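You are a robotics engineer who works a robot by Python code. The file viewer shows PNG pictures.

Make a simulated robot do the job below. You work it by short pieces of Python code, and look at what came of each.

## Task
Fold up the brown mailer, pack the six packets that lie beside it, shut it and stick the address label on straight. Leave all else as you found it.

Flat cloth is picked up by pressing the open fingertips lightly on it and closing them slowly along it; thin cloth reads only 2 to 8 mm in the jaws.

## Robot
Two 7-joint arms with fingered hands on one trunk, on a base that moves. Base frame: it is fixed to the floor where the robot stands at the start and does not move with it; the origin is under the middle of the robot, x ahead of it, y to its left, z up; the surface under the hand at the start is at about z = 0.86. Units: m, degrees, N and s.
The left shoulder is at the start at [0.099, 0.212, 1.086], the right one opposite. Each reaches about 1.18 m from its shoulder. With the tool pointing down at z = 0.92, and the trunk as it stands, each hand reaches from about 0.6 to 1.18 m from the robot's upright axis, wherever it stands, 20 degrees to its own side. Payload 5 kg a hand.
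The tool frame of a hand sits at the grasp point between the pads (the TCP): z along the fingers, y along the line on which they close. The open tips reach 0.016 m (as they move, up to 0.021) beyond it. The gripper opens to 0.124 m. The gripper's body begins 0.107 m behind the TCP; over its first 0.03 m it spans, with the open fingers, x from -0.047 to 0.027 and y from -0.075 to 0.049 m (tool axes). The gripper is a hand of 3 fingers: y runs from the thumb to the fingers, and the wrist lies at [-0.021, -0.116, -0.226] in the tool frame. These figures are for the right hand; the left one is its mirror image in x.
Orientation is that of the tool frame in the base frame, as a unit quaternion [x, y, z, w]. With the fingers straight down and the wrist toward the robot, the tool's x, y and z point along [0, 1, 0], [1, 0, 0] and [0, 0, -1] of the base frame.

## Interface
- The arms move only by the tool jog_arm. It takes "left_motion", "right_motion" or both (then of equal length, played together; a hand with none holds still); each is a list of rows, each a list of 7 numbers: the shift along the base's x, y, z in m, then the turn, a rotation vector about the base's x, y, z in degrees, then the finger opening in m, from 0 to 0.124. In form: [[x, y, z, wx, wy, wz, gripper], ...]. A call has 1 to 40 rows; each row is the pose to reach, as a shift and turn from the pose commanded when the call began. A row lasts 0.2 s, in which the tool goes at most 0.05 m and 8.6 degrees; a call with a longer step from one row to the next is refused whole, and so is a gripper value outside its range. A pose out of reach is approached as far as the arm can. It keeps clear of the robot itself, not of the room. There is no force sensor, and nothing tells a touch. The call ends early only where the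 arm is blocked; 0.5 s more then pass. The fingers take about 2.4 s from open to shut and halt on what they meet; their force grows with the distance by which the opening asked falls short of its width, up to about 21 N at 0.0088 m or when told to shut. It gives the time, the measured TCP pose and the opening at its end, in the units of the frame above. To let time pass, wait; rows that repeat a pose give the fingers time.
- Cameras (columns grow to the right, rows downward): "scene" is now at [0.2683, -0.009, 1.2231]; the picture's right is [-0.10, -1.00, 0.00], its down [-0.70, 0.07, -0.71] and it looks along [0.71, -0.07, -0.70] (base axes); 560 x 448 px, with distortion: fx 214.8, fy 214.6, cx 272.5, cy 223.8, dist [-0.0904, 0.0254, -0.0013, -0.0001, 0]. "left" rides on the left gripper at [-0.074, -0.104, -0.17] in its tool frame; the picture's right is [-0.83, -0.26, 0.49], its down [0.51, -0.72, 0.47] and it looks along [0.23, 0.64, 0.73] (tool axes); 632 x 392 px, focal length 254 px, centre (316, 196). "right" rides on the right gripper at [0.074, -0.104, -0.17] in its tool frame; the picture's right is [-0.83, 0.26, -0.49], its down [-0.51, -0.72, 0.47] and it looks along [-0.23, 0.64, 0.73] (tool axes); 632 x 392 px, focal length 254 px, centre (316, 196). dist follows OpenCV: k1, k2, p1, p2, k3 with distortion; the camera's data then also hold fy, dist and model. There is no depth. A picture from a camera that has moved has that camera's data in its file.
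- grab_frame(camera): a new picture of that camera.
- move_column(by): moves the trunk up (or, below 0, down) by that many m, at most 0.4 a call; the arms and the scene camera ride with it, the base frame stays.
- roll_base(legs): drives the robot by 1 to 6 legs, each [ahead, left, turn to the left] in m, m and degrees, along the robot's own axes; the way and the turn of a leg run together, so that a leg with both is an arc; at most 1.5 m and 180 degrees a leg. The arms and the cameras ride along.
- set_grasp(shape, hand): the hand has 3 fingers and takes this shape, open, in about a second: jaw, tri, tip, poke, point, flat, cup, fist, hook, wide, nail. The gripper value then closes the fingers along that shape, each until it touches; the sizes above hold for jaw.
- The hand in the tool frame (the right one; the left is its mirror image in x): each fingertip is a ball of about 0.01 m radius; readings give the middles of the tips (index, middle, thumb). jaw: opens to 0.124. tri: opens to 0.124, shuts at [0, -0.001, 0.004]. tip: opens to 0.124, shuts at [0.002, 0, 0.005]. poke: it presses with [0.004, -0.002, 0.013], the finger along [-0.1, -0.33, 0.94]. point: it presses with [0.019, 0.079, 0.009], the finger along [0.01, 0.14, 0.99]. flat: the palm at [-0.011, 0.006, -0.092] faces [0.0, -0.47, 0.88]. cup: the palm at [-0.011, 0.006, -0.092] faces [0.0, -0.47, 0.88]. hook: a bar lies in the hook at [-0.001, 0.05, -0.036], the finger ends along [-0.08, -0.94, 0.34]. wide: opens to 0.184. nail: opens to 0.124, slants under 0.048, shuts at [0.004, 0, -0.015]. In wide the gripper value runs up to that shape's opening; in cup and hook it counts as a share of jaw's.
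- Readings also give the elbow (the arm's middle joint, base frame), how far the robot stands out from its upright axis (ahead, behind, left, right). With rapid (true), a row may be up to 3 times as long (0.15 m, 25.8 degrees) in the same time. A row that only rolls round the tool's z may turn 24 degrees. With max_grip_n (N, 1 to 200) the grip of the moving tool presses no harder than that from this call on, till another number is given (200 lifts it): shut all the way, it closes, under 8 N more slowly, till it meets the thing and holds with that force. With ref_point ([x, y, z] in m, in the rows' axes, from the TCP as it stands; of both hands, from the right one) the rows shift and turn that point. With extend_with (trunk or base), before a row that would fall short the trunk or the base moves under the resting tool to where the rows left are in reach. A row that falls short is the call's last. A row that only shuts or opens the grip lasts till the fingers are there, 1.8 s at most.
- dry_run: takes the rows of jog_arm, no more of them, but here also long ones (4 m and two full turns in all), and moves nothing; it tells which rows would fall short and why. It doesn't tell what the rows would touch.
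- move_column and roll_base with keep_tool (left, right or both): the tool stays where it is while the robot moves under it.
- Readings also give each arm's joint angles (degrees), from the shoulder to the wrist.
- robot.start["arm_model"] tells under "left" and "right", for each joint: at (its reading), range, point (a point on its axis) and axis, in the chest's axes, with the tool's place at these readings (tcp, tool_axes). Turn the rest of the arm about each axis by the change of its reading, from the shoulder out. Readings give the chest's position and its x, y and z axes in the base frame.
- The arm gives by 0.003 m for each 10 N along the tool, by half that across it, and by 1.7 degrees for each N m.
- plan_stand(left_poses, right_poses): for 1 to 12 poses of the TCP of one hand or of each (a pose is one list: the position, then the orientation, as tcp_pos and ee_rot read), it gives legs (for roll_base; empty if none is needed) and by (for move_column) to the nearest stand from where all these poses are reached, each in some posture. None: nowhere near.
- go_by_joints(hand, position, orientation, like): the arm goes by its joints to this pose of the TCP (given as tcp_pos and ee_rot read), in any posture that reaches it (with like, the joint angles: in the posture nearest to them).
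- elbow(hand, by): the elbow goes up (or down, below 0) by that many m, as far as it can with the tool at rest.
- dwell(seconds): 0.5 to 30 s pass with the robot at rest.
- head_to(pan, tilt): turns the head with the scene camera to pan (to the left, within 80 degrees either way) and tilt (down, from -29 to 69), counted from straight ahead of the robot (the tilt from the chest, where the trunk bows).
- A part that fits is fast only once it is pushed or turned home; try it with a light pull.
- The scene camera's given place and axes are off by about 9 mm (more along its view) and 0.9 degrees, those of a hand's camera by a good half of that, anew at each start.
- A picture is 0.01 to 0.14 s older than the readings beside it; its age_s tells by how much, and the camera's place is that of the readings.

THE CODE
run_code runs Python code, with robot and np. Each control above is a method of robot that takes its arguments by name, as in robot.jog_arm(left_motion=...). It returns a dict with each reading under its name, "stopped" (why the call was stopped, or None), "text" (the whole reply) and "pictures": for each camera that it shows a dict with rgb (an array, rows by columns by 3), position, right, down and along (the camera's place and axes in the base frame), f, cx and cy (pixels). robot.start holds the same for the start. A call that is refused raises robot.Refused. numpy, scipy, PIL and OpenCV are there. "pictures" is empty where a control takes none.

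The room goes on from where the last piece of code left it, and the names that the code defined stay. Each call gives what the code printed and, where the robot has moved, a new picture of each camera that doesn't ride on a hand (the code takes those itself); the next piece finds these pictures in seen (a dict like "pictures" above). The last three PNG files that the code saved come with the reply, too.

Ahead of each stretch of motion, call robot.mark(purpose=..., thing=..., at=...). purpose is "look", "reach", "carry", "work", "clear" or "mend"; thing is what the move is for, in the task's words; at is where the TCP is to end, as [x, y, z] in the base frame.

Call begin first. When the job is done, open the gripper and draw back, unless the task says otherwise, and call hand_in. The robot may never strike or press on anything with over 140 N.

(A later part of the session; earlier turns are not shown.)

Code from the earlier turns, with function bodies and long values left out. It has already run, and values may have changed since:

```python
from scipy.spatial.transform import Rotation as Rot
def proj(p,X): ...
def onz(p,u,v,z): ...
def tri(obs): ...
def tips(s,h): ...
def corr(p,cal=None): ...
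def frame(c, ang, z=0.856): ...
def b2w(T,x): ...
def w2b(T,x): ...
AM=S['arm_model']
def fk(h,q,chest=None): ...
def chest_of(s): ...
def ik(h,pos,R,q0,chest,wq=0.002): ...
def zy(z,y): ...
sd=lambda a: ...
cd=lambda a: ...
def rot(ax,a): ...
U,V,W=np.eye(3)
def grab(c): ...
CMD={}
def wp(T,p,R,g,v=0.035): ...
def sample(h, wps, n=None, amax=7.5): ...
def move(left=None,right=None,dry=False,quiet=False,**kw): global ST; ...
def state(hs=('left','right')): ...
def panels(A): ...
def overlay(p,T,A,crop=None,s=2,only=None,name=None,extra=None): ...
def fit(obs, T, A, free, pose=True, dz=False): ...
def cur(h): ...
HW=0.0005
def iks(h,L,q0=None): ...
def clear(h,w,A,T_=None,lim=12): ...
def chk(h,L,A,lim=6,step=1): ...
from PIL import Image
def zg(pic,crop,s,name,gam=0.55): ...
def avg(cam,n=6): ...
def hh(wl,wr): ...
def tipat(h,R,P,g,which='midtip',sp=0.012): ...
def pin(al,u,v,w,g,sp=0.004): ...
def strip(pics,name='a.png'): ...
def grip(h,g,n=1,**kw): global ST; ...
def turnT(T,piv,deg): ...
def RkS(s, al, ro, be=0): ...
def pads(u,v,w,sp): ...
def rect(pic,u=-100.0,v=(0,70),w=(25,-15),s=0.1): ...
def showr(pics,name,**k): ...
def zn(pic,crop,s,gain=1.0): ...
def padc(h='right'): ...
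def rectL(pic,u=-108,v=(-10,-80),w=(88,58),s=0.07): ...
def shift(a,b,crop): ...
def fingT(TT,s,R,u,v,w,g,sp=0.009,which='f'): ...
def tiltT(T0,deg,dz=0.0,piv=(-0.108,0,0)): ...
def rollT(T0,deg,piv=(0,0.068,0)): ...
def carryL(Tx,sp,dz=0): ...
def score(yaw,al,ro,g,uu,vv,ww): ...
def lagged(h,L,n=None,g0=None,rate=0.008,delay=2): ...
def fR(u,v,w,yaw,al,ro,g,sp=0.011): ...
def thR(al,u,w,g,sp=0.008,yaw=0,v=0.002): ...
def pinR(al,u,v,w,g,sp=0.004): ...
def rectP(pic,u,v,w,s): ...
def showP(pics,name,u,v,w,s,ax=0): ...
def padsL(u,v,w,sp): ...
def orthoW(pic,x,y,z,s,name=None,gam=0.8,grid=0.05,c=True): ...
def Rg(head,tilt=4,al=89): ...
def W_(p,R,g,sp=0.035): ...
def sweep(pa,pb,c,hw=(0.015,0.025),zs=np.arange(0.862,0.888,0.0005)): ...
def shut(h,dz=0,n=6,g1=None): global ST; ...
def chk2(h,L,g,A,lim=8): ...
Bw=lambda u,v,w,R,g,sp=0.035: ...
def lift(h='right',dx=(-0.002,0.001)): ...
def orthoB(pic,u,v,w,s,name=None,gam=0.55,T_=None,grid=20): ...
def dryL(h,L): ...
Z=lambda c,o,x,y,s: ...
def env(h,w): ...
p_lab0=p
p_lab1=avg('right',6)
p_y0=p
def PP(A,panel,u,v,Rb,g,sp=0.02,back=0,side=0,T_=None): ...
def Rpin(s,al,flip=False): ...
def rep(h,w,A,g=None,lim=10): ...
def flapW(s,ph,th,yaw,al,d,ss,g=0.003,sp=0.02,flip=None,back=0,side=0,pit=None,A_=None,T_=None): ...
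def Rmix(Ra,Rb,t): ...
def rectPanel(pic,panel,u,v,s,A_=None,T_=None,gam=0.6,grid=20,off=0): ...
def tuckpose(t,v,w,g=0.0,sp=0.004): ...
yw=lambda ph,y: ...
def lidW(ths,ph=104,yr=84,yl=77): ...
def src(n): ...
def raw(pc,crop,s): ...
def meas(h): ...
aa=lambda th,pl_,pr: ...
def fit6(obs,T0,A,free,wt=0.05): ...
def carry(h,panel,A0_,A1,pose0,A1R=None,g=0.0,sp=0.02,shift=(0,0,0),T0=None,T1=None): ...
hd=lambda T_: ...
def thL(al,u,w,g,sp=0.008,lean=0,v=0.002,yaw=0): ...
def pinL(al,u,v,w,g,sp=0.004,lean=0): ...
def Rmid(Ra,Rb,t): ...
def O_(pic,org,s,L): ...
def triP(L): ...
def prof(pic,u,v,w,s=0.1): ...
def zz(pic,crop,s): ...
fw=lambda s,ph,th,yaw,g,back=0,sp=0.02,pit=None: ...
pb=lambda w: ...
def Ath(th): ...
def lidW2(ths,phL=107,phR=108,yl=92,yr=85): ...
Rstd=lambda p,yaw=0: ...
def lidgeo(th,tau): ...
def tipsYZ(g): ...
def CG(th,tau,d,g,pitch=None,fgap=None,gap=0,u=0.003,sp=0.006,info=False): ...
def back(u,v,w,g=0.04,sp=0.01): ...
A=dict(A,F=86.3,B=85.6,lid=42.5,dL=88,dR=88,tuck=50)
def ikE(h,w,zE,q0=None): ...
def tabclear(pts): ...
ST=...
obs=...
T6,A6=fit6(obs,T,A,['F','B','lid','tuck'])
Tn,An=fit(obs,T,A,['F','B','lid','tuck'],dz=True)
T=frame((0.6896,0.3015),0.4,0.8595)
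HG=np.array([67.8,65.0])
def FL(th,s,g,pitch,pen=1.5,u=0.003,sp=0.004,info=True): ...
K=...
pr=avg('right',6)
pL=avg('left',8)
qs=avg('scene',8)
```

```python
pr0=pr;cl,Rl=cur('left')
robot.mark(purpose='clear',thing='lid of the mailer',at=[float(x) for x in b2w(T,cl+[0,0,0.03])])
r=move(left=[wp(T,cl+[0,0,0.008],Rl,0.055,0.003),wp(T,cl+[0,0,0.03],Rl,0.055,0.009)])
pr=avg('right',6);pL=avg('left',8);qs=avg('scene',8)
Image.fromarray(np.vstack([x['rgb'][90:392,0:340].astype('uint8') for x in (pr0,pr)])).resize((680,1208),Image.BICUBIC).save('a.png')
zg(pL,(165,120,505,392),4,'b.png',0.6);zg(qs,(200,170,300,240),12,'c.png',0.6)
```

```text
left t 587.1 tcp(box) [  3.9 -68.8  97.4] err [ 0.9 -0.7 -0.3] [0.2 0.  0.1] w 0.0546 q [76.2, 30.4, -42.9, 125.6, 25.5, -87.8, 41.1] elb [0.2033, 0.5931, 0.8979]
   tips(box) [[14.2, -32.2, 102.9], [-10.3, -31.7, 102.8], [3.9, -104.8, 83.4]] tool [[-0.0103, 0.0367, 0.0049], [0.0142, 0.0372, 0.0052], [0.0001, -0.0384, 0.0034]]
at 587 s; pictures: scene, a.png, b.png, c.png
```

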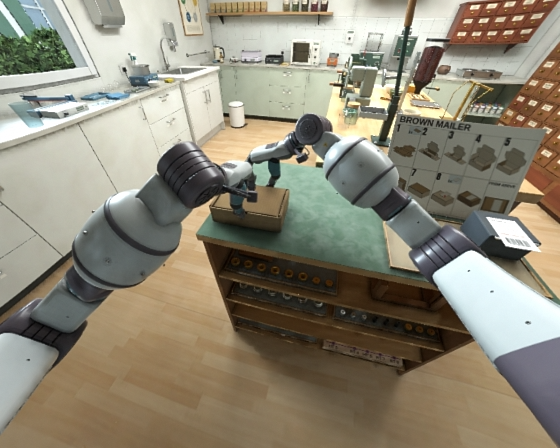

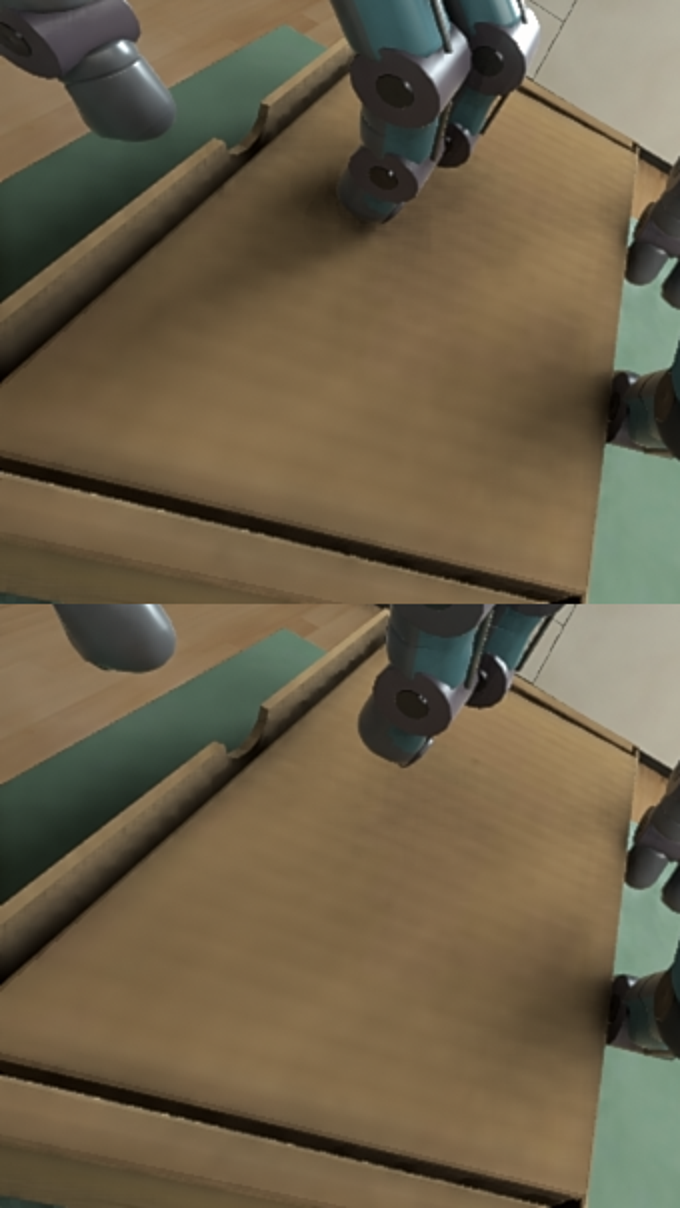

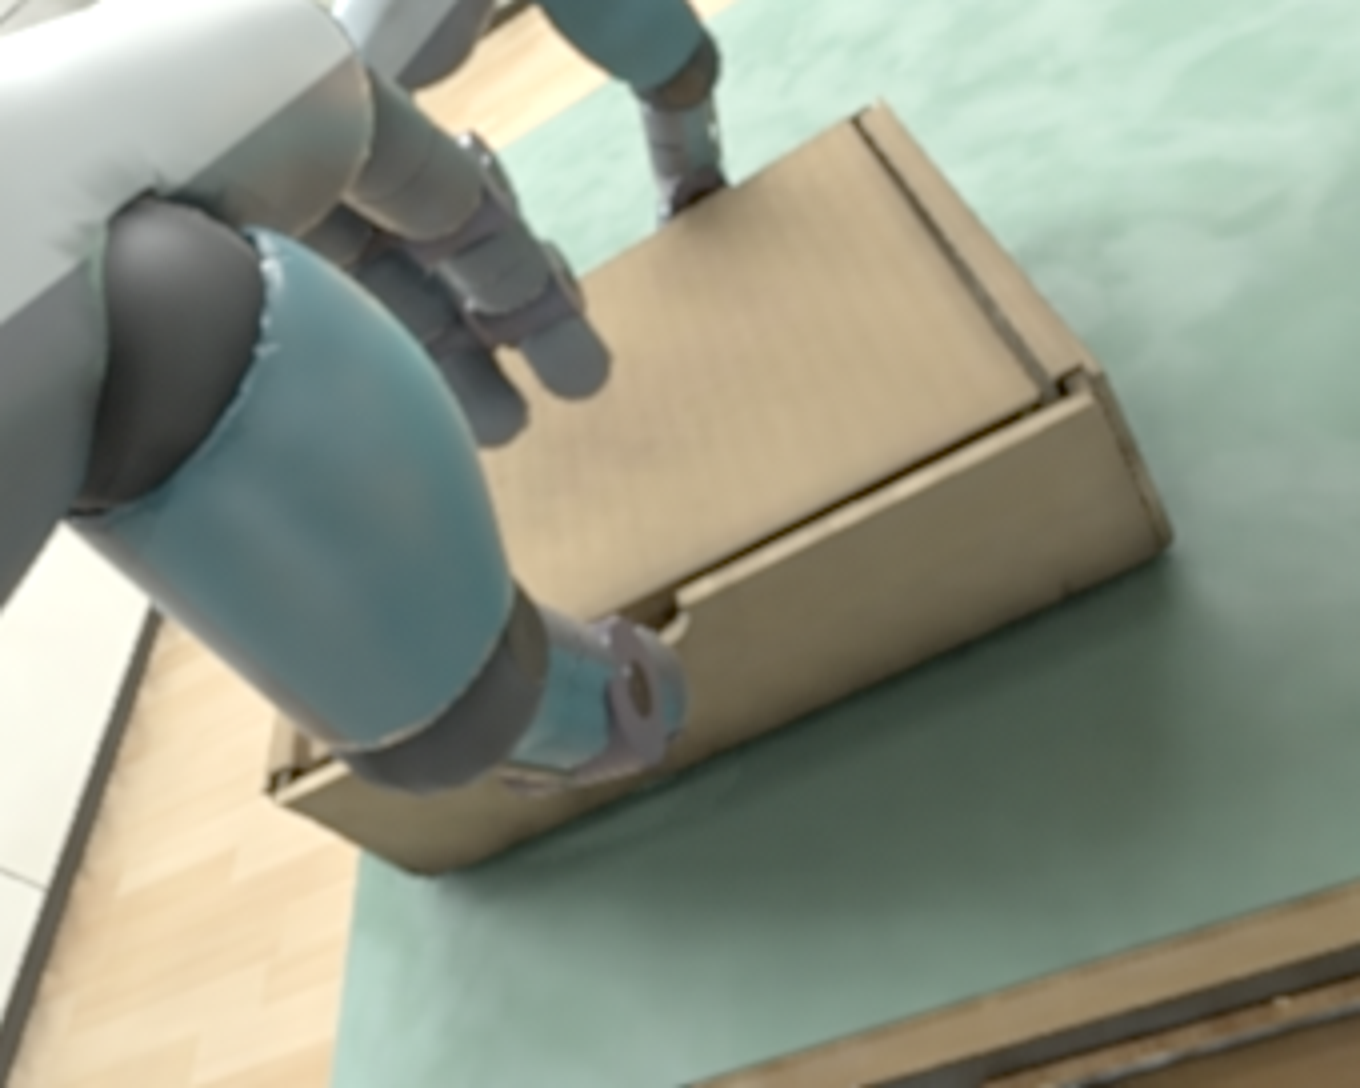

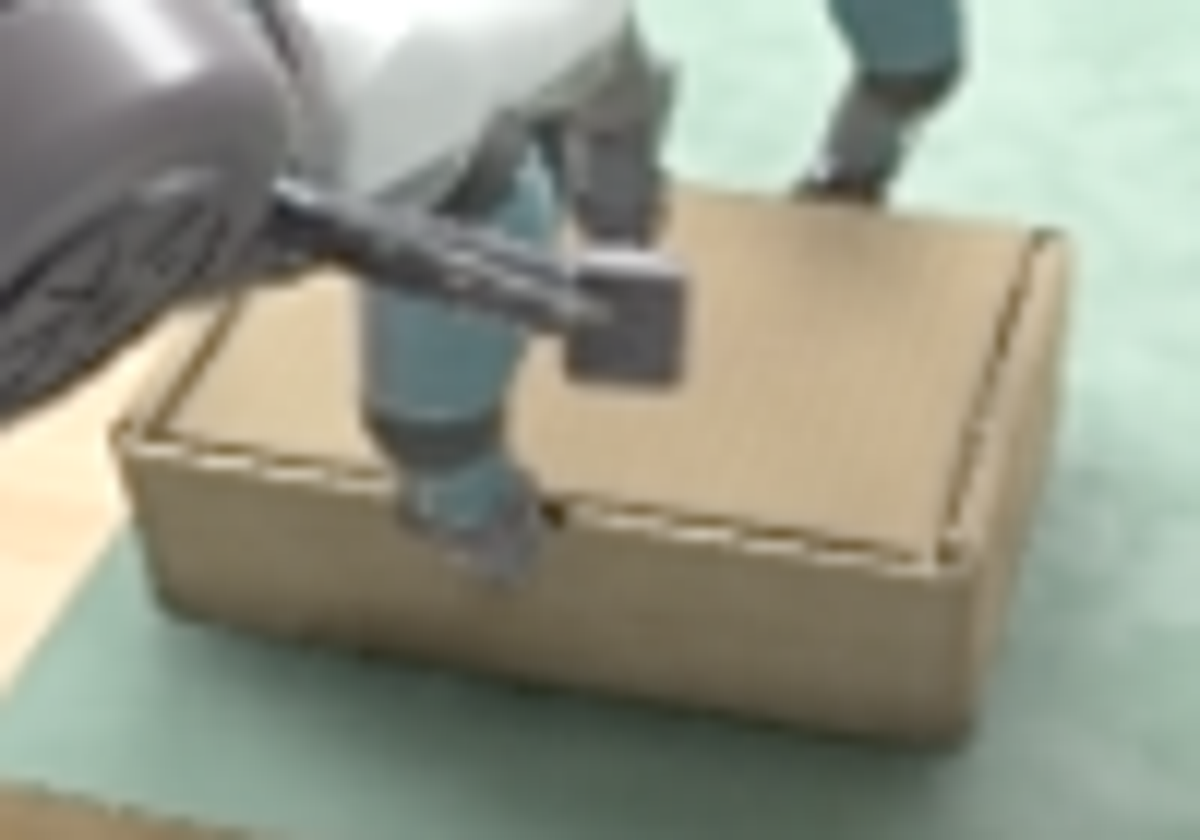

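```python
for nm,x in (('a.png',p_lab0),('b.png',p_lab1),('c.png',p_y0)):
    print(x['cam'],np.round(x['position'],3),np.round(x['along'],2))
    Image.fromarray(x['rgb'].clip(0,255).astype('uint8')).resize((x['rgb'].shape[1]*2,x['rgb'].shape[0]*2),Image.BICUBIC).save(nm)
```

```text
right [ 0.757 -0.413  1.065] [-0.52  0.43 -0.73]
right [ 0.756 -0.413  1.053] [-0.53  0.43 -0.73]
right [ 0.497 -0.532  1.065] [ 0.25  0.63 -0.73]
at 587 s; pictures: a.png, b.png, c.png
```

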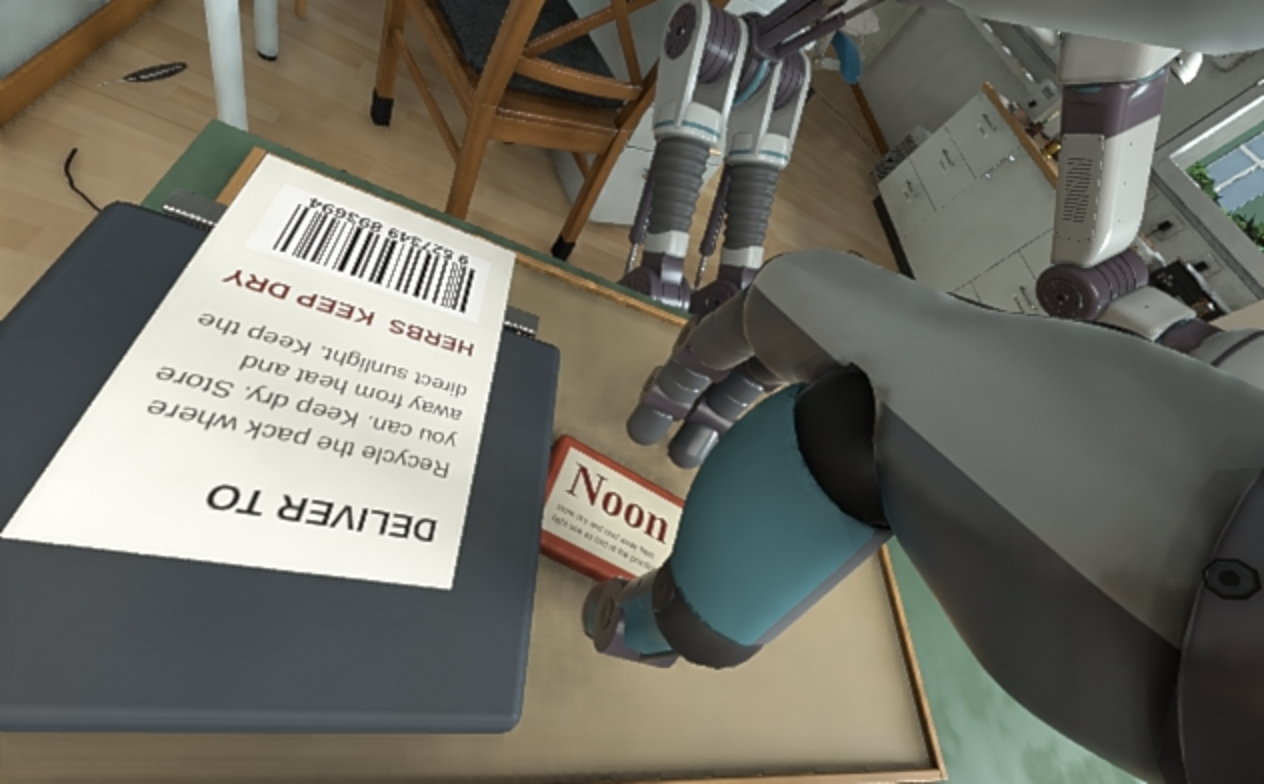

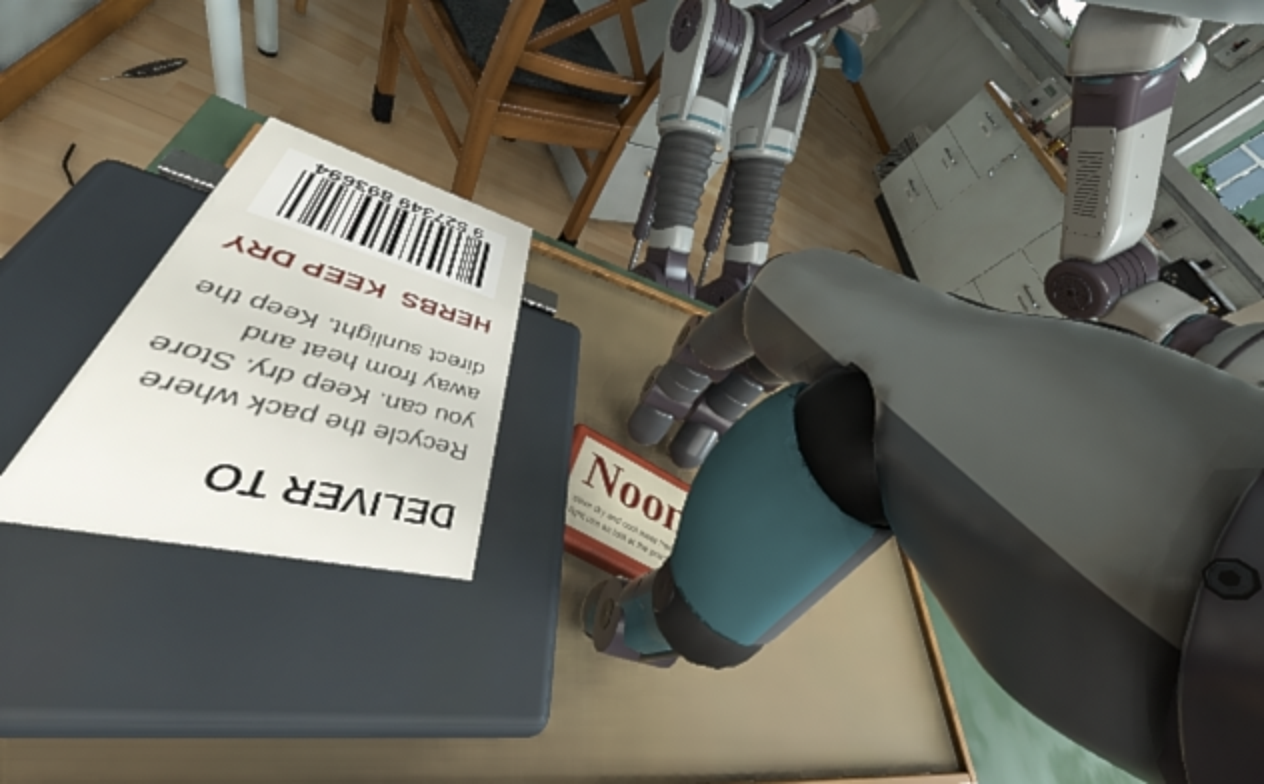

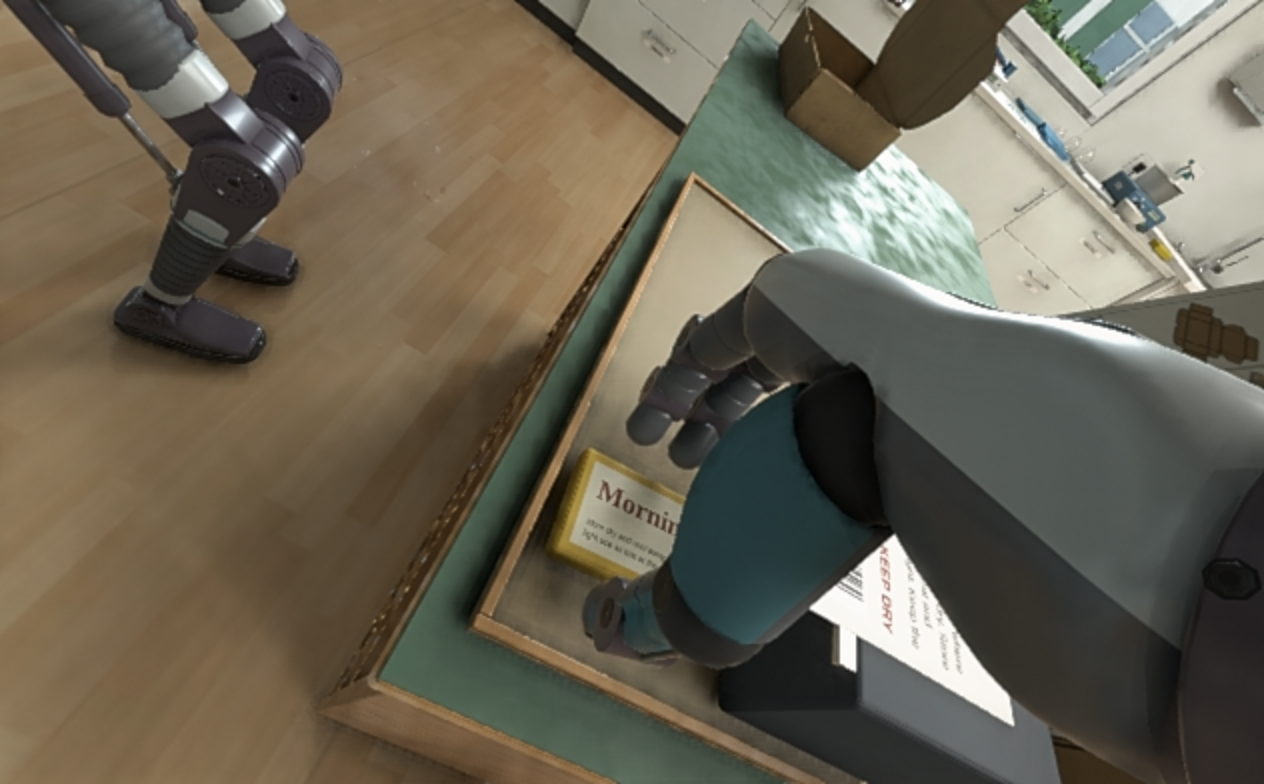

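```python
Rw=lambda pitch,yaw,roll=0:rot(W,yaw)@zy(np.array([cd(pitch),0,-sd(pitch)]),np.array([sd(pitch),0,cd(pitch)]))@rot(W,roll)
ch=chest_of(ST);rg=np.array(AM['right']['range'])
print('shoulder',fk('right',ST['right_joint angles'],ch)[2][1].round(3),{k:ST[k] for k in ST if 'base' in k or 'chest' in k or 'column' in k})
poses={'grasp':(np.array([0.622,-0.421,0.9405]),Rw(8,-2.6)),'place':(b2w(T,np.array([0.017,-0.05,0.096])),Rw(17,0.4))}
for nm,w in poses.items():
    for seed in ([40,20,-20,110,0,-20,0],[40,20,-20,110,-120,40,120],[40,20,-20,110,120,40,-120],[40,20,-20,110,60,-40,-60],[40,20,-20,110,-60,-40,60]):
        for zE in (0.8,0.95):
            q_,pts,e=ikE('right',w,zE,seed)
            if e<0.1: print(nm,q_.round(),pts[3].round(2),pts[6].round(2))
```

```text
shoulder [ 0.096 -0.117  1.181] {'chest position': [0.0148, 0.0792, 1.1915], 'chest axes': [[0.8137, 0.2622, -0.5188], [-0.3067, 0.9518, 0.0001], [0.4938, 0.159, 0.8549]]}
grasp [ -2.  21.  43. 118.  29.  18.   9.] [-0.05 -0.37  0.8 ] [ 0.43 -0.43  0.88]
grasp [-21.  42.  34. 118.  76.  42. -26.] [-0.04 -0.51  0.95] [ 0.43 -0.43  0.88]
grasp [  -7.   26.   40.  118. -131.  -23.  172.] [-0.06 -0.41  0.83] [ 0.43 -0.43  0.88]
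grasp [ -21.   42.   34.  118. -104.  -42.  154.] [-0.04 -0.51  0.95] [ 0.43 -0.43  0.88]
grasp [ -2.  21.  43. 118.  29.  18.   9.] [-0.05 -0.37  0.8 ] [ 0.43 -0.43  0.88]
grasp [-21.  42.  34. 118.  76.  42. -26.] [-0.04 -0.51  0.95] [ 0.43 -0.43  0.88]
grasp [ -2.  21.  43. 118.  29.  18.   9.] [-0.05 -0.37  0.8 ] [ 0.43 -0.43  0.88]
grasp [-21.  42.  34. 118.  76.  42. -26.] [-0.04 -0.51  0.95] [ 0.43 -0.43  0.88]
grasp [  -7.   26.   40.  118. -131.  -23.  172.] [-0.06 -0.41  0.83] [ 0.43 -0.43  0.88]
grasp [ -21.   42.   34.  118. -104.  -42.  154.] [-0.04 -0.51  0.95] [ 0.43 -0.43  0.88]
place [  26.  -23.  -21.  116. -107.  -24.   70.] [0.03 0.07 0.74] [0.44 0.26 0.93]
place [  26.  -23.  -21.  116. -107.  -24.   70.] [0.03 0.07 0.74] [0.44 0.26 0.93]
place [  26.  -23.  -21.  116. -107.  -24.   70.] [0.03 0.07 0.74] [0.44 0.26 0.93]
place [  26.  -23.  -21.  116. -107.  -24.   70.] [0.03 0.07 0.74] [0.44 0.26 0.93]
place [  63.   20.  -65.  116.  110.   85. -108.] [ 0.38 -0.17  0.8 ] [0.44 0.26 0.93]
place [ 91.  25. -94. 116. 127. 109. -94.] [ 0.51 -0.16  0.95] [0.44 0.26 0.93]
place [  26.  -23.  -21.  116.   73.   24. -110.] [0.03 0.07 0.74] [0.44 0.26 0.93]
place [  26.  -23.  -21.  116.   73.   24. -110.] [0.03 0.07 0.74] [0.44 0.26 0.93]
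place [ 63.  20. -65. 116. -70. -85.  72.] [ 0.38 -0.17  0.8 ] [0.44 0.26 0.93]
place [  91.   25.  -94.  116.  -53. -109.   86.] [ 0.51 -0.16  0.95] [0.44 0.26 0.93]
at 587 s; pictures: none, as the robot has not moved
```

```python
A.update(lid=91,tuck=92)
pr_,Rr_=CMD['right'][0],CMD['right'][1];Rg_=Rw(8,-2.6)
LR=[W_(pr_+[0.012,-0.004,0.02],Rr_,0.04,0.012),W_((0.785,0.27,0.985),Rmid(Rr_,Rg_,0.03),0.04,0.03),W_((0.71,0.06,1.02),Rmid(Rr_,Rg_,0.25),0.035,0.045),W_((0.605,-0.24,1.01),Rmid(Rr_,Rg_,0.68),0.03,0.045),W_((0.562,-0.39,0.968),Rmid(Rr_,Rg_,0.96),0.028,0.04),W_((0.572,-0.4185,0.947),Rg_,0.028,0.02)]
cl,Rl=cur('left');Rp=RkS(-1,72,90)
LL=[wp(T,(-0.03,-0.065,0.125),Rmid(Rl,Rp,0.2),0.05,0.02),wp(T,(-0.085,-0.01,0.135),Rmid(Rl,Rp,0.75),0.03,0.02),wp(T,(-0.085,0.03,0.125),Rp,0.02,0.02)]
n=max(sample('left',LL),sample('right',LR));PL=sample('left',LL,n);PR=sample('right',LR,n)
print(n,[hh(a,b)[2] for a,b in zip(PL,PR)][:12]);chk('left',LL,A,lim=10);chk('right',LR,A,lim=6)
print({k:min(env('right',w)[k][1] for w in PR) for k in ('tray','disp','label','board')})
iks('right',PR[::3]+[PR[-1]]);iks('left',PL[::8])
r=move(left=LL,right=LR,dry=True);print([k for k in r])
```

```text
22 [78, 87, 90, 93, 92, 107, 137, 175, 217, 262, 308, 356]
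0 [ 6. 87. 65.] {'B': ('idxtip', 2), 'lid': ('idxtip', 2)}
{'tray': 32, 'disp': 58, 'label': 26, 'board': 205}
[  89.   28.  -44.   84. -101.   69.  151.] 0.0 0.0 elb [ 0.52 -0.19  0.97] wrist(box) [126.  95. 226.]
[  91.   31.  -42.   88. -100.   70.  155.] 0.0 0.0 elb [ 0.53 -0.22  0.99] wrist(box) [162.  91. 283.]
[  69.   33.  -13.  110. -113.   77.  158.] 0.0 0.0 elb [ 0.44 -0.27  0.88] wrist(box) [299.   3. 286.]
[  49.   34.    9.  126. -115.   72.  157.] 0.0 0.0 elb [ 0.33 -0.33  0.82] wrist(box) [427. -88. 269.]
[  31.   24.   34.  136. -113.   64.  147.] 0.0 0.0 elb [ 0.18 -0.31  0.75] wrist(box) [ 539. -182.  223.]
[  22.   11.   53.  137. -101.   55.  132.] 0.0 0.0 elb [ 0.08 -0.24  0.72] wrist(box) [ 635. -262.  172.]
[ 25.  -3.  66. 131. -86.  49. 112.] 0.0 0.0 elb [ 0.06 -0.13  0.7 ] wrist(box) [ 694. -313.   90.]
[ 32.  -7.  73. 123. -76.  47. 100.] 0.0 0.0 elb [ 0.1  -0.09  0.7 ] wrist(box) [ 730. -315.   31.]
[ 32.  -7.  73. 123. -76.  47. 100.] 0.0 0.0 elb [ 0.1  -0.09  0.7 ] wrist(box) [ 730. -315.   31.]
[ 76.  32. -41. 125.  30. -85.  37.] 0.0 0.0 elb [0.19 0.61 0.91] wrist(box) [ -35. -195.  255.]
[ 77.  34. -29. 111.  67. -74.  -6.] 0.0 0.0 elb [0.18 0.62 0.92] wrist(box) [-148. -136.  279.]
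[ 85.  26. -26.  85.  91. -91. -47.] 0.0 0.0 elb [0.26 0.58 0.95] wrist(box) [-218.  -32.  282.]
22 rows: every row is in reach
left fingertips at the last pose, as now bent (base frame): [[0.71, 0.35, 0.991], [0.734, 0.35, 0.991], [0.718, 0.421, 0.969]]
right fingertips at the last pose, as now bent (base frame): [[0.583, -0.41, 0.977], [0.582, -0.433, 0.977], [0.573, -0.417, 0.917]]
['stopped', 'text', 'every row is in reach', 'left fingertips at the last pose, as now bent (base frame)', 'right fingertips at the last pose, as now bent (base frame)', 'pictures']
at 587 s; pictures: scene
```

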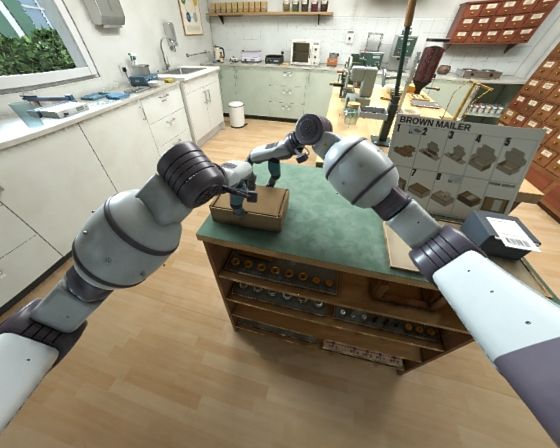

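```python
print(Rot.from_matrix(Rw(78,84.4)@Rr_.T).as_rotvec(degrees=True))
def trial(ang,zs=(0.99,1.04,1.02)):
    L=[W_(pr_+[0.012,-0.004,0.02],Rr_,0.04,0.012),W_((0.785,0.27,zs[0]),Rw(*ang[0]),0.04,0.03),W_((0.72,0.06,zs[1]),Rw(*ang[1]),0.035,0.045),W_((0.605,-0.24,zs[2]),Rw(*ang[2]),0.03,0.045),W_((0.562,-0.39,0.968),Rw(*ang[3]),0.028,0.04),W_((0.572,-0.4185,0.947),Rg_,0.028,0.02)]
    P=sample('right',L,sample('right',L));q=np.array(ST['right_joint angles'],float);out=[]
    for i,w in enumerate(P):
        q,ep,ea=ik('right',w[0],w[1],q,ch,wq=0.01);pts=fk('right',q,ch)[2];out.append(tabclear(pts))
        if i%3==0 or i==len(P)-1: print(q.round(),pts[3].round(2),out[-1])
    print('min',min(out),len(P));return L
LRa=trial([(74,83),(52,64),(27,27),(11,2)])
LRb=trial([(72,83),(44,55),(22,18),(10,0)])
```

```text
[-9.14783150e-16 -6.67398969e-16  6.30728337e-15]
[  89.   28.  -44.   84. -101.   69.  151.] [ 0.52 -0.19  0.97] 101
[ 91.  30. -41.  86. -98.  70. 153.] [ 0.53 -0.21  0.99] 117
[ 75.  45. -27. 106. -97.  58. 160.] [ 0.45 -0.34  0.95] 113
[ 49.  52.  -2. 120. -97.  47. 164.] [ 0.33 -0.44  0.91] 148
[  25.   38.   28.  131. -103.   47.  159.] [ 0.18 -0.41  0.81] 164
[ 13.  24.  46. 135. -96.  41. 147.] [ 0.06 -0.36  0.77] 183
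[ 12.   8.  56. 132. -84.  36. 124.] [-0.   -0.25  0.73] 173
[ 21.  -3.  65. 125. -71.  38. 101.] [ 0.03 -0.14  0.71] 165
[ 24.  -4.  67. 123. -69.  39.  96.] [ 0.05 -0.13  0.7 ] 156
min 101 23
[  89.   28.  -44.   84. -101.   69.  151.] [ 0.52 -0.19  0.97] 101
[ 90.  31. -40.  87. -97.  68. 152.] [ 0.52 -0.21  0.98] 112
[  70.   43.  -22.  109. -104.   55.  163.] [ 0.43 -0.34  0.92] 100
[  46.   30.   10.  125. -114.   57.  163.] [ 0.3  -0.31  0.79] 108
[  30.   20.   30.  135. -115.   53.  156.] [ 0.18 -0.28  0.74] 149
[  20.   11.   46.  138. -107.   43.  145.] [ 0.07 -0.25  0.72] 176
[ 17.   1.  57. 134. -88.  36. 122.] [ 0.01 -0.19  0.71] 170
[ 24.  -5.  67. 126. -73.  39. 101.] [ 0.05 -0.12  0.7 ] 164
[ 26.  -5.  68. 123. -71.  41.  97.] [ 0.06 -0.12  0.7 ] 156
min 99 23
at 587 s; pictures: none, as the robot has not moved
```

```python
r=move(left=LL,right=LRa,dry=True)
if 'every row is in reach' in r['text']:
    robot.mark(purpose='reach',thing='address label',at=[0.625,-0.421,0.9405])
    r=move(left=LL,right=LRa);print(ST['right_tcp_pos'])
    pr=avg('right',8);pL=avg('left',8);qs=avg('scene',10)
    Image.fromarray(pr['rgb'].clip(0,255).astype('uint8')).resize((1264,784),Image.BICUBIC).save('a.png')
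    Image.fromarray(pL['rgb'].clip(0,255).astype('uint8')).resize((1264,784),Image.BICUBIC).save('b.png')
    zg(qs,(380,110,560,320),6,'c.png',0.9)
```

```text
23 rows: every row is in reach
left fingertips at the last pose, as now bent (base frame): [[0.71, 0.35, 0.991], [0.734, 0.35, 0.991], [0.718, 0.421, 0.969]]
right fingertips at the last pose, as now bent (base frame): [[0.583, -0.41, 0.977], [0.582, -0.433, 0.977], [0.573, -0.417, 0.917]]
left t 592.6 tcp(box) [-85.8  30.2 125.8] err [-0.8  0.2  0.8] [-0.2 -0.2  0.1] w 0.0265 q [97.2, 22.2, -39.0, 62.5, 104.2, -99.0, -69.6] elb [0.3205, 0.5679, 1.0214]
   tips(box) [[-63.7, 22.4, 128.6], [-63.1, 46.2, 129.3], [-103.8, 30.0, 116.2]] tool [[-0.0079, 0.0218, 0.0042], [0.0159, 0.0227, 0.0037], [-0.0001, -0.0201, 0.0035]]
right t 592.6 tcp(box) [ 717.7 -120.8   89.1] err [-1.5  1.8  1.6] [0.1 0.1 0.1] w 0.0299 q [17.7, -1.3, 61.5, 122.9, -61.6, 31.6, 90.6] elb [0.0084, -0.1675, 0.7098]
   tips(box) [[710.1, -111.8, 112.0], [734.0, -113.6, 112.6], [718.4, -121.1, 63.2]] tool [[0.0081, 0.0238, 0.0054], [-0.0159, 0.0244, 0.0047], [-0.0008, -0.0257, 0.0033]]
[0.5738, -0.417, 0.9486]
at 593 s; pictures: scene, a.png, b.png, c.png
```

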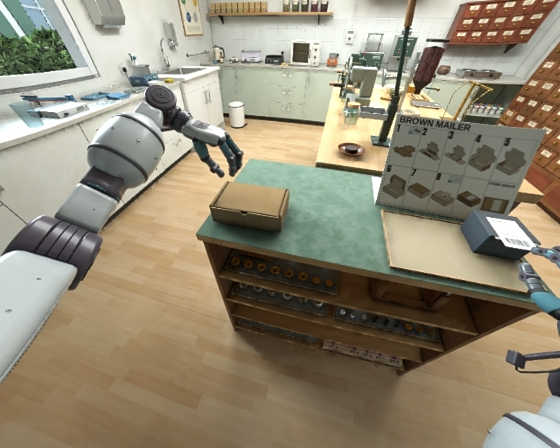

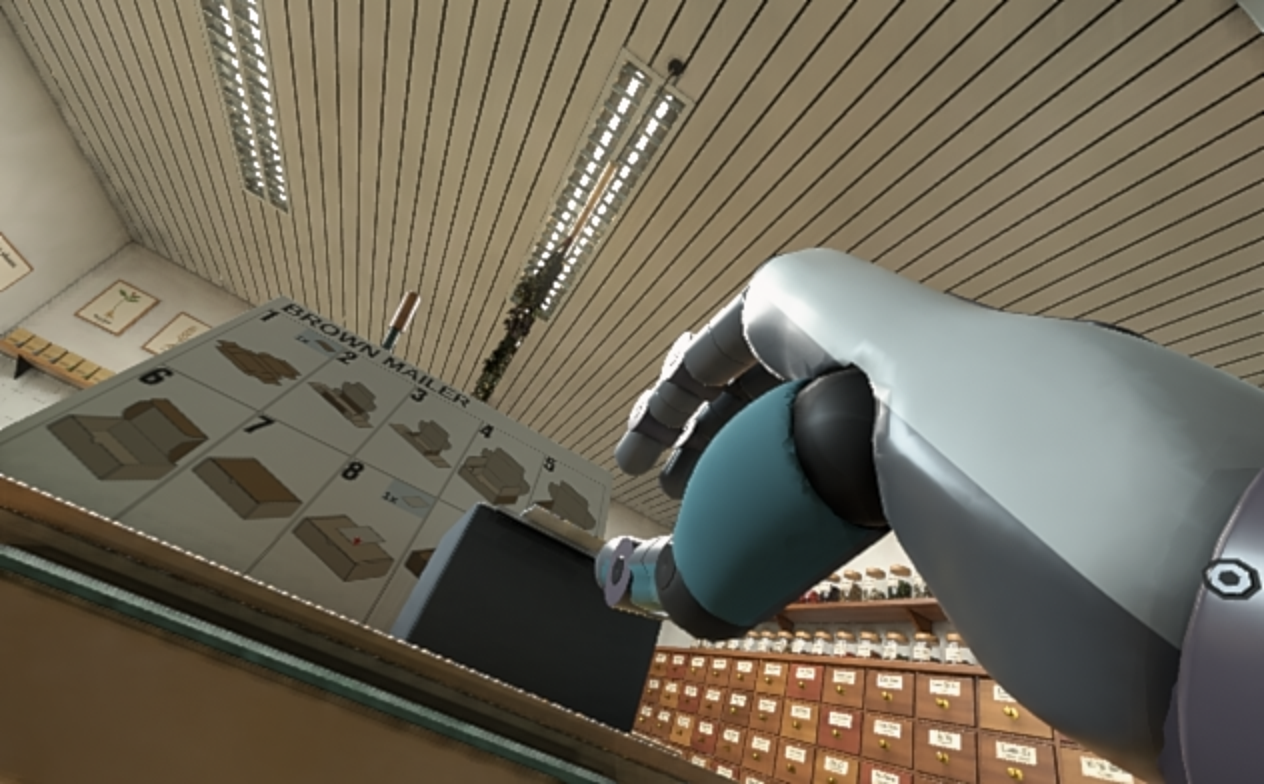

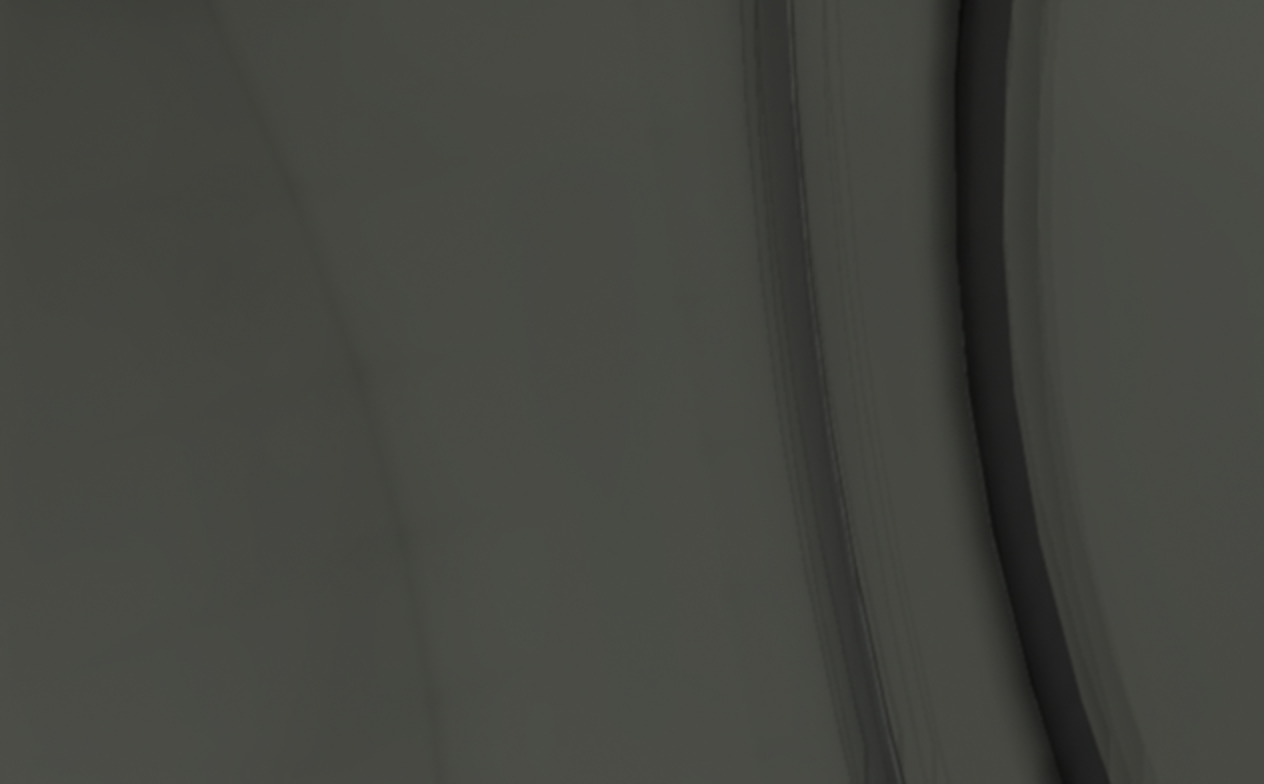

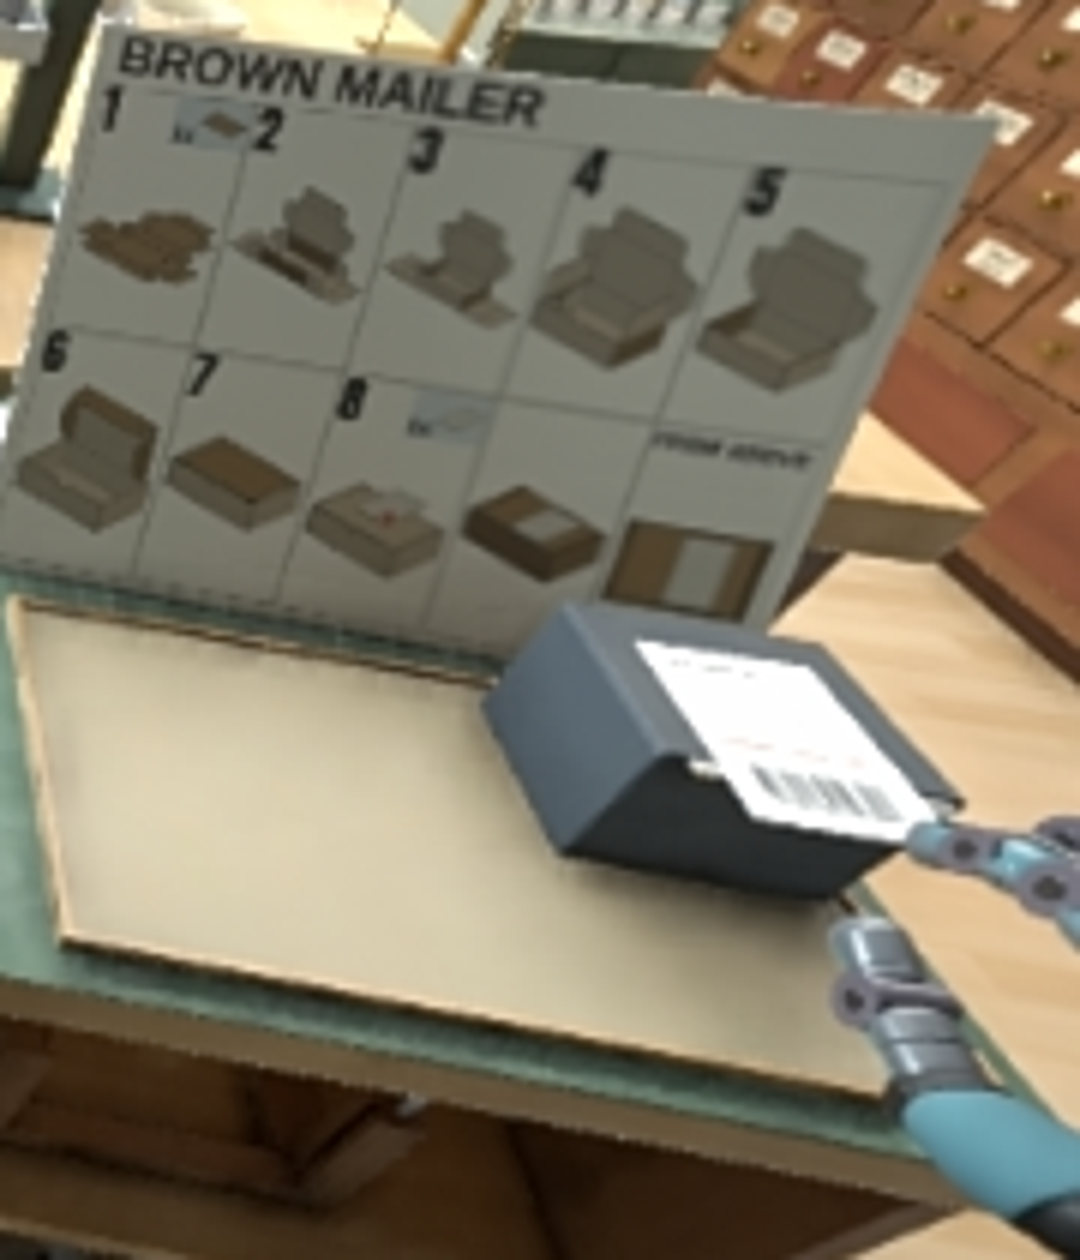

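```python
zg(pr,(230,235,330,315),11,'a.png',0.7)
X=np.array([[0.6167,-0.382,0.9405],[0.613,-0.459,0.9405],[0.7313,-0.387,0.9405]])
for x in (pr,p_lab0,p_lab1,qs): print(np.round(proj(corr(x),X),1).tolist())
print(((np.array(proj(corr(pr),X))-[230,235]+.5)*11).round())
```

```text
[[261.5, 250.1], [330.9, 285.2], [237.2, 268.3]]
[[258.7, 124.5], [132.7, 73.7], [226.6, 293.2]]
[[265.0, 113.3], [132.0, 56.6], [233.9, 289.8]]
[[504.6, 245.6], [540.8, 251.8], [484.5, 216.1]]
[[ 352.  172.]
 [1115.  558.]
 [  85.  372.]]
at 593 s; pictures: a.png
```

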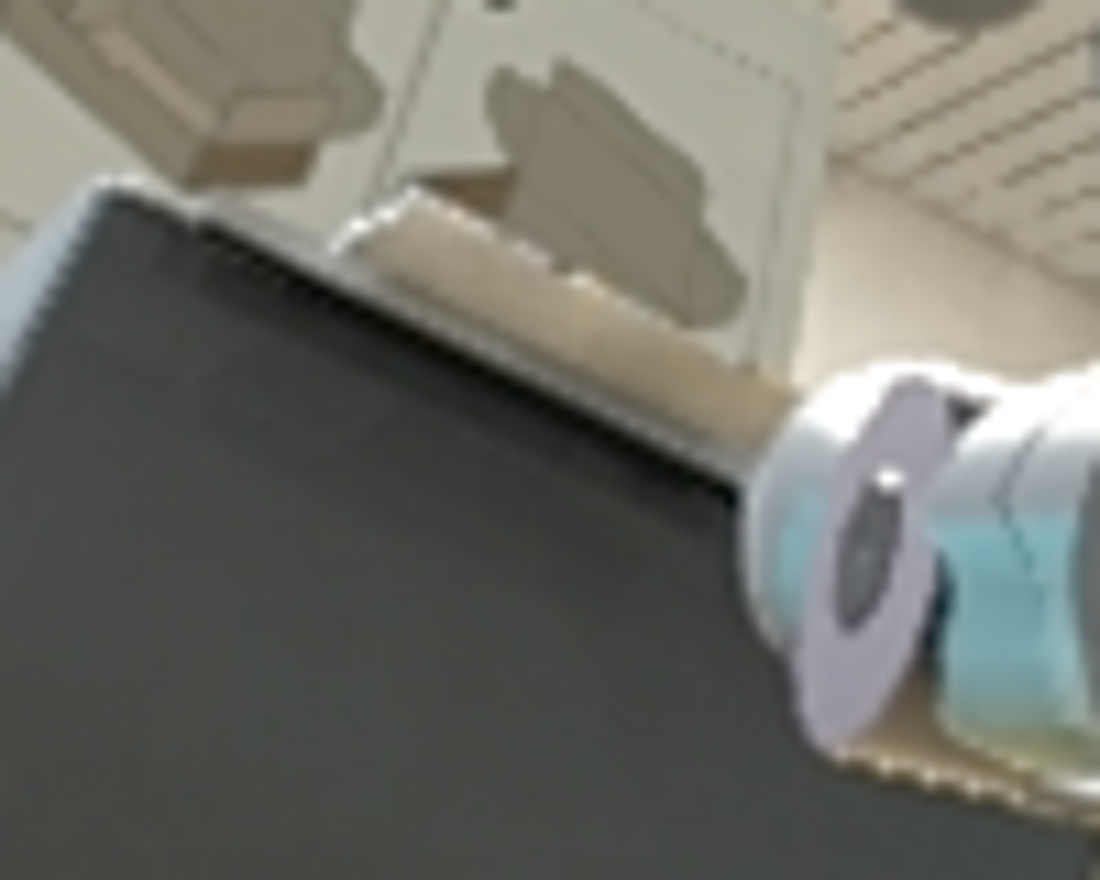

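```python
Zc=lambda pic,o,x,y,s:Z(corr(pic),o,x,y,s)
FLc,res=tri([Zc(pr,(230,235),412,190,11),Zc(p_lab0,(0,0),515,252,2),Zc(p_lab1,(0,0),533,228,2)]);print('front-left',FLc.round(4),res)
BARl,res=tri([Zc(pr,(230,235),200,205,11),Zc(p_lab0,(0,0),540,316,2),Zc(p_lab1,(0,0),557,294,2)]);print('bar left front top',BARl.round(4),res)
for z in (FLc[2],):
    for pic,L in ((p_lab0,[(515,252),(265,153),(452,589),(1,536)]),(p_lab1,[(533,228),(270,117),(472,579)])):
        print([np.round(onz(*Zc(pic,(0,0),x,y,2),z),4).tolist() for x,y in L])
    print([np.round(onz(*Zc(qs,(380,110),x,y,6),z),4).tolist() for x,y in ((752,818),(637,641),(816,668))])
    print('edge from below',np.round(onz(*Zc(pr,(230,235),790,385,11),z),4))
```

```text
front-left [ 0.6189 -0.3841  0.942 ] [array([-3.5, -1.7]), array([-1.1, -1.6]), array([-3.9, -1. ])]
bar left front top [ 0.643  -0.3731  0.9403] [array([-2.4, -2.1]), array([-1.8, -1. ]), array([-3.1, -0. ])]
[[0.62, -0.3832, 0.942], [0.6168, -0.458, 0.942], [0.7321, -0.3876, 0.942], [0.7285, -0.4628, 0.942]]
[[0.6184, -0.3815, 0.942], [0.6152, -0.457, 0.942], [0.7313, -0.3866, 0.942]]
[[0.614, -0.3803, 0.942], [0.7285, -0.3882, 0.942], [0.7264, -0.4663, 0.942]]
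edge from below [ 0.6173 -0.4257  0.942 ]
at 593 s; pictures: none, as the robot has not moved
```

```python
Rg_=Rw(3,-2.4)
G=[W_((0.602,-0.4212,0.942),Rw(5,-2.4),0.018,0.012),W_((0.6225,-0.422,0.9408),Rg_,0.012,0.007)]
print(env('right',G[-1]))
r=move(right=G);print(ST['right_tcp_pos'],tips(ST,'right').round(4))
pr=avg('right',4);qs0=avg('scene',6)
r=grip('right',0.0,1,max_grip_n=12);print(ST['right_tcp_pos'],tips(ST,'right').round(4))
pr1=avg('right',6);qs1=avg('scene',6)
Image.fromarray(np.hstack([zz(pr,(230,190,360,320),5),zz(pr1,(230,190,360,320),5)])).save('a.png');zg(qs1,(450,195,560,295),10,'c.png',0.9)
```

```text
{'tray': ('th1', 21), 'disp': ('idxtip', 9), 'label': ('idxtip', -4), 'board': ('thtip', 173)}
right t 594.4 tcp(box) [723.2 -71.3  83.2] err [0.2 0.9 1.9] [-0.   0.3 -0.2] w 0.0139 q [26.1, -0.6, 61.2, 115.5, -57.8, 35.9, 81.9] elb [0.0789, -0.15, 0.7041]
   tips(box) [[715.9, -66.1, 97.1], [738.7, -67.3, 98.5], [723.0, -69.3, 67.1]] tool [[0.0077, 0.0141, 0.004], [-0.0152, 0.0156, 0.0039], [0.0002, -0.016, 0.0028]]
[0.6234, -0.4222, 0.9427] [[ 0.6285 -0.4148  0.9566]
 [ 0.6274 -0.4377  0.958 ]
 [ 0.6254 -0.422   0.9266]]
right t 595.6 tcp(box) [723.1 -71.4  83.4] err [0.1 0.8 2.1] [-0.   0.5 -0.1] w 0.0 q [26.1, -0.6, 61.2, 115.6, -57.9, 35.8, 81.9] elb [0.0789, -0.15, 0.7041]
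   tips(box) [[714.1, -65.3, 90.7], [739.7, -66.7, 91.0], [723.7, -69.2, 73.9]] tool [[0.0094, 0.0075, 0.0052], [-0.0163, 0.008, 0.0051], [-0.0005, -0.0094, 0.0027]]
[0.6233, -0.4221, 0.9429] [[ 0.6293 -0.413   0.9502]
 [ 0.6281 -0.4387  0.9505]
 [ 0.6255 -0.4226  0.9334]]
at 596 s; pictures: scene, a.png, c.png
```

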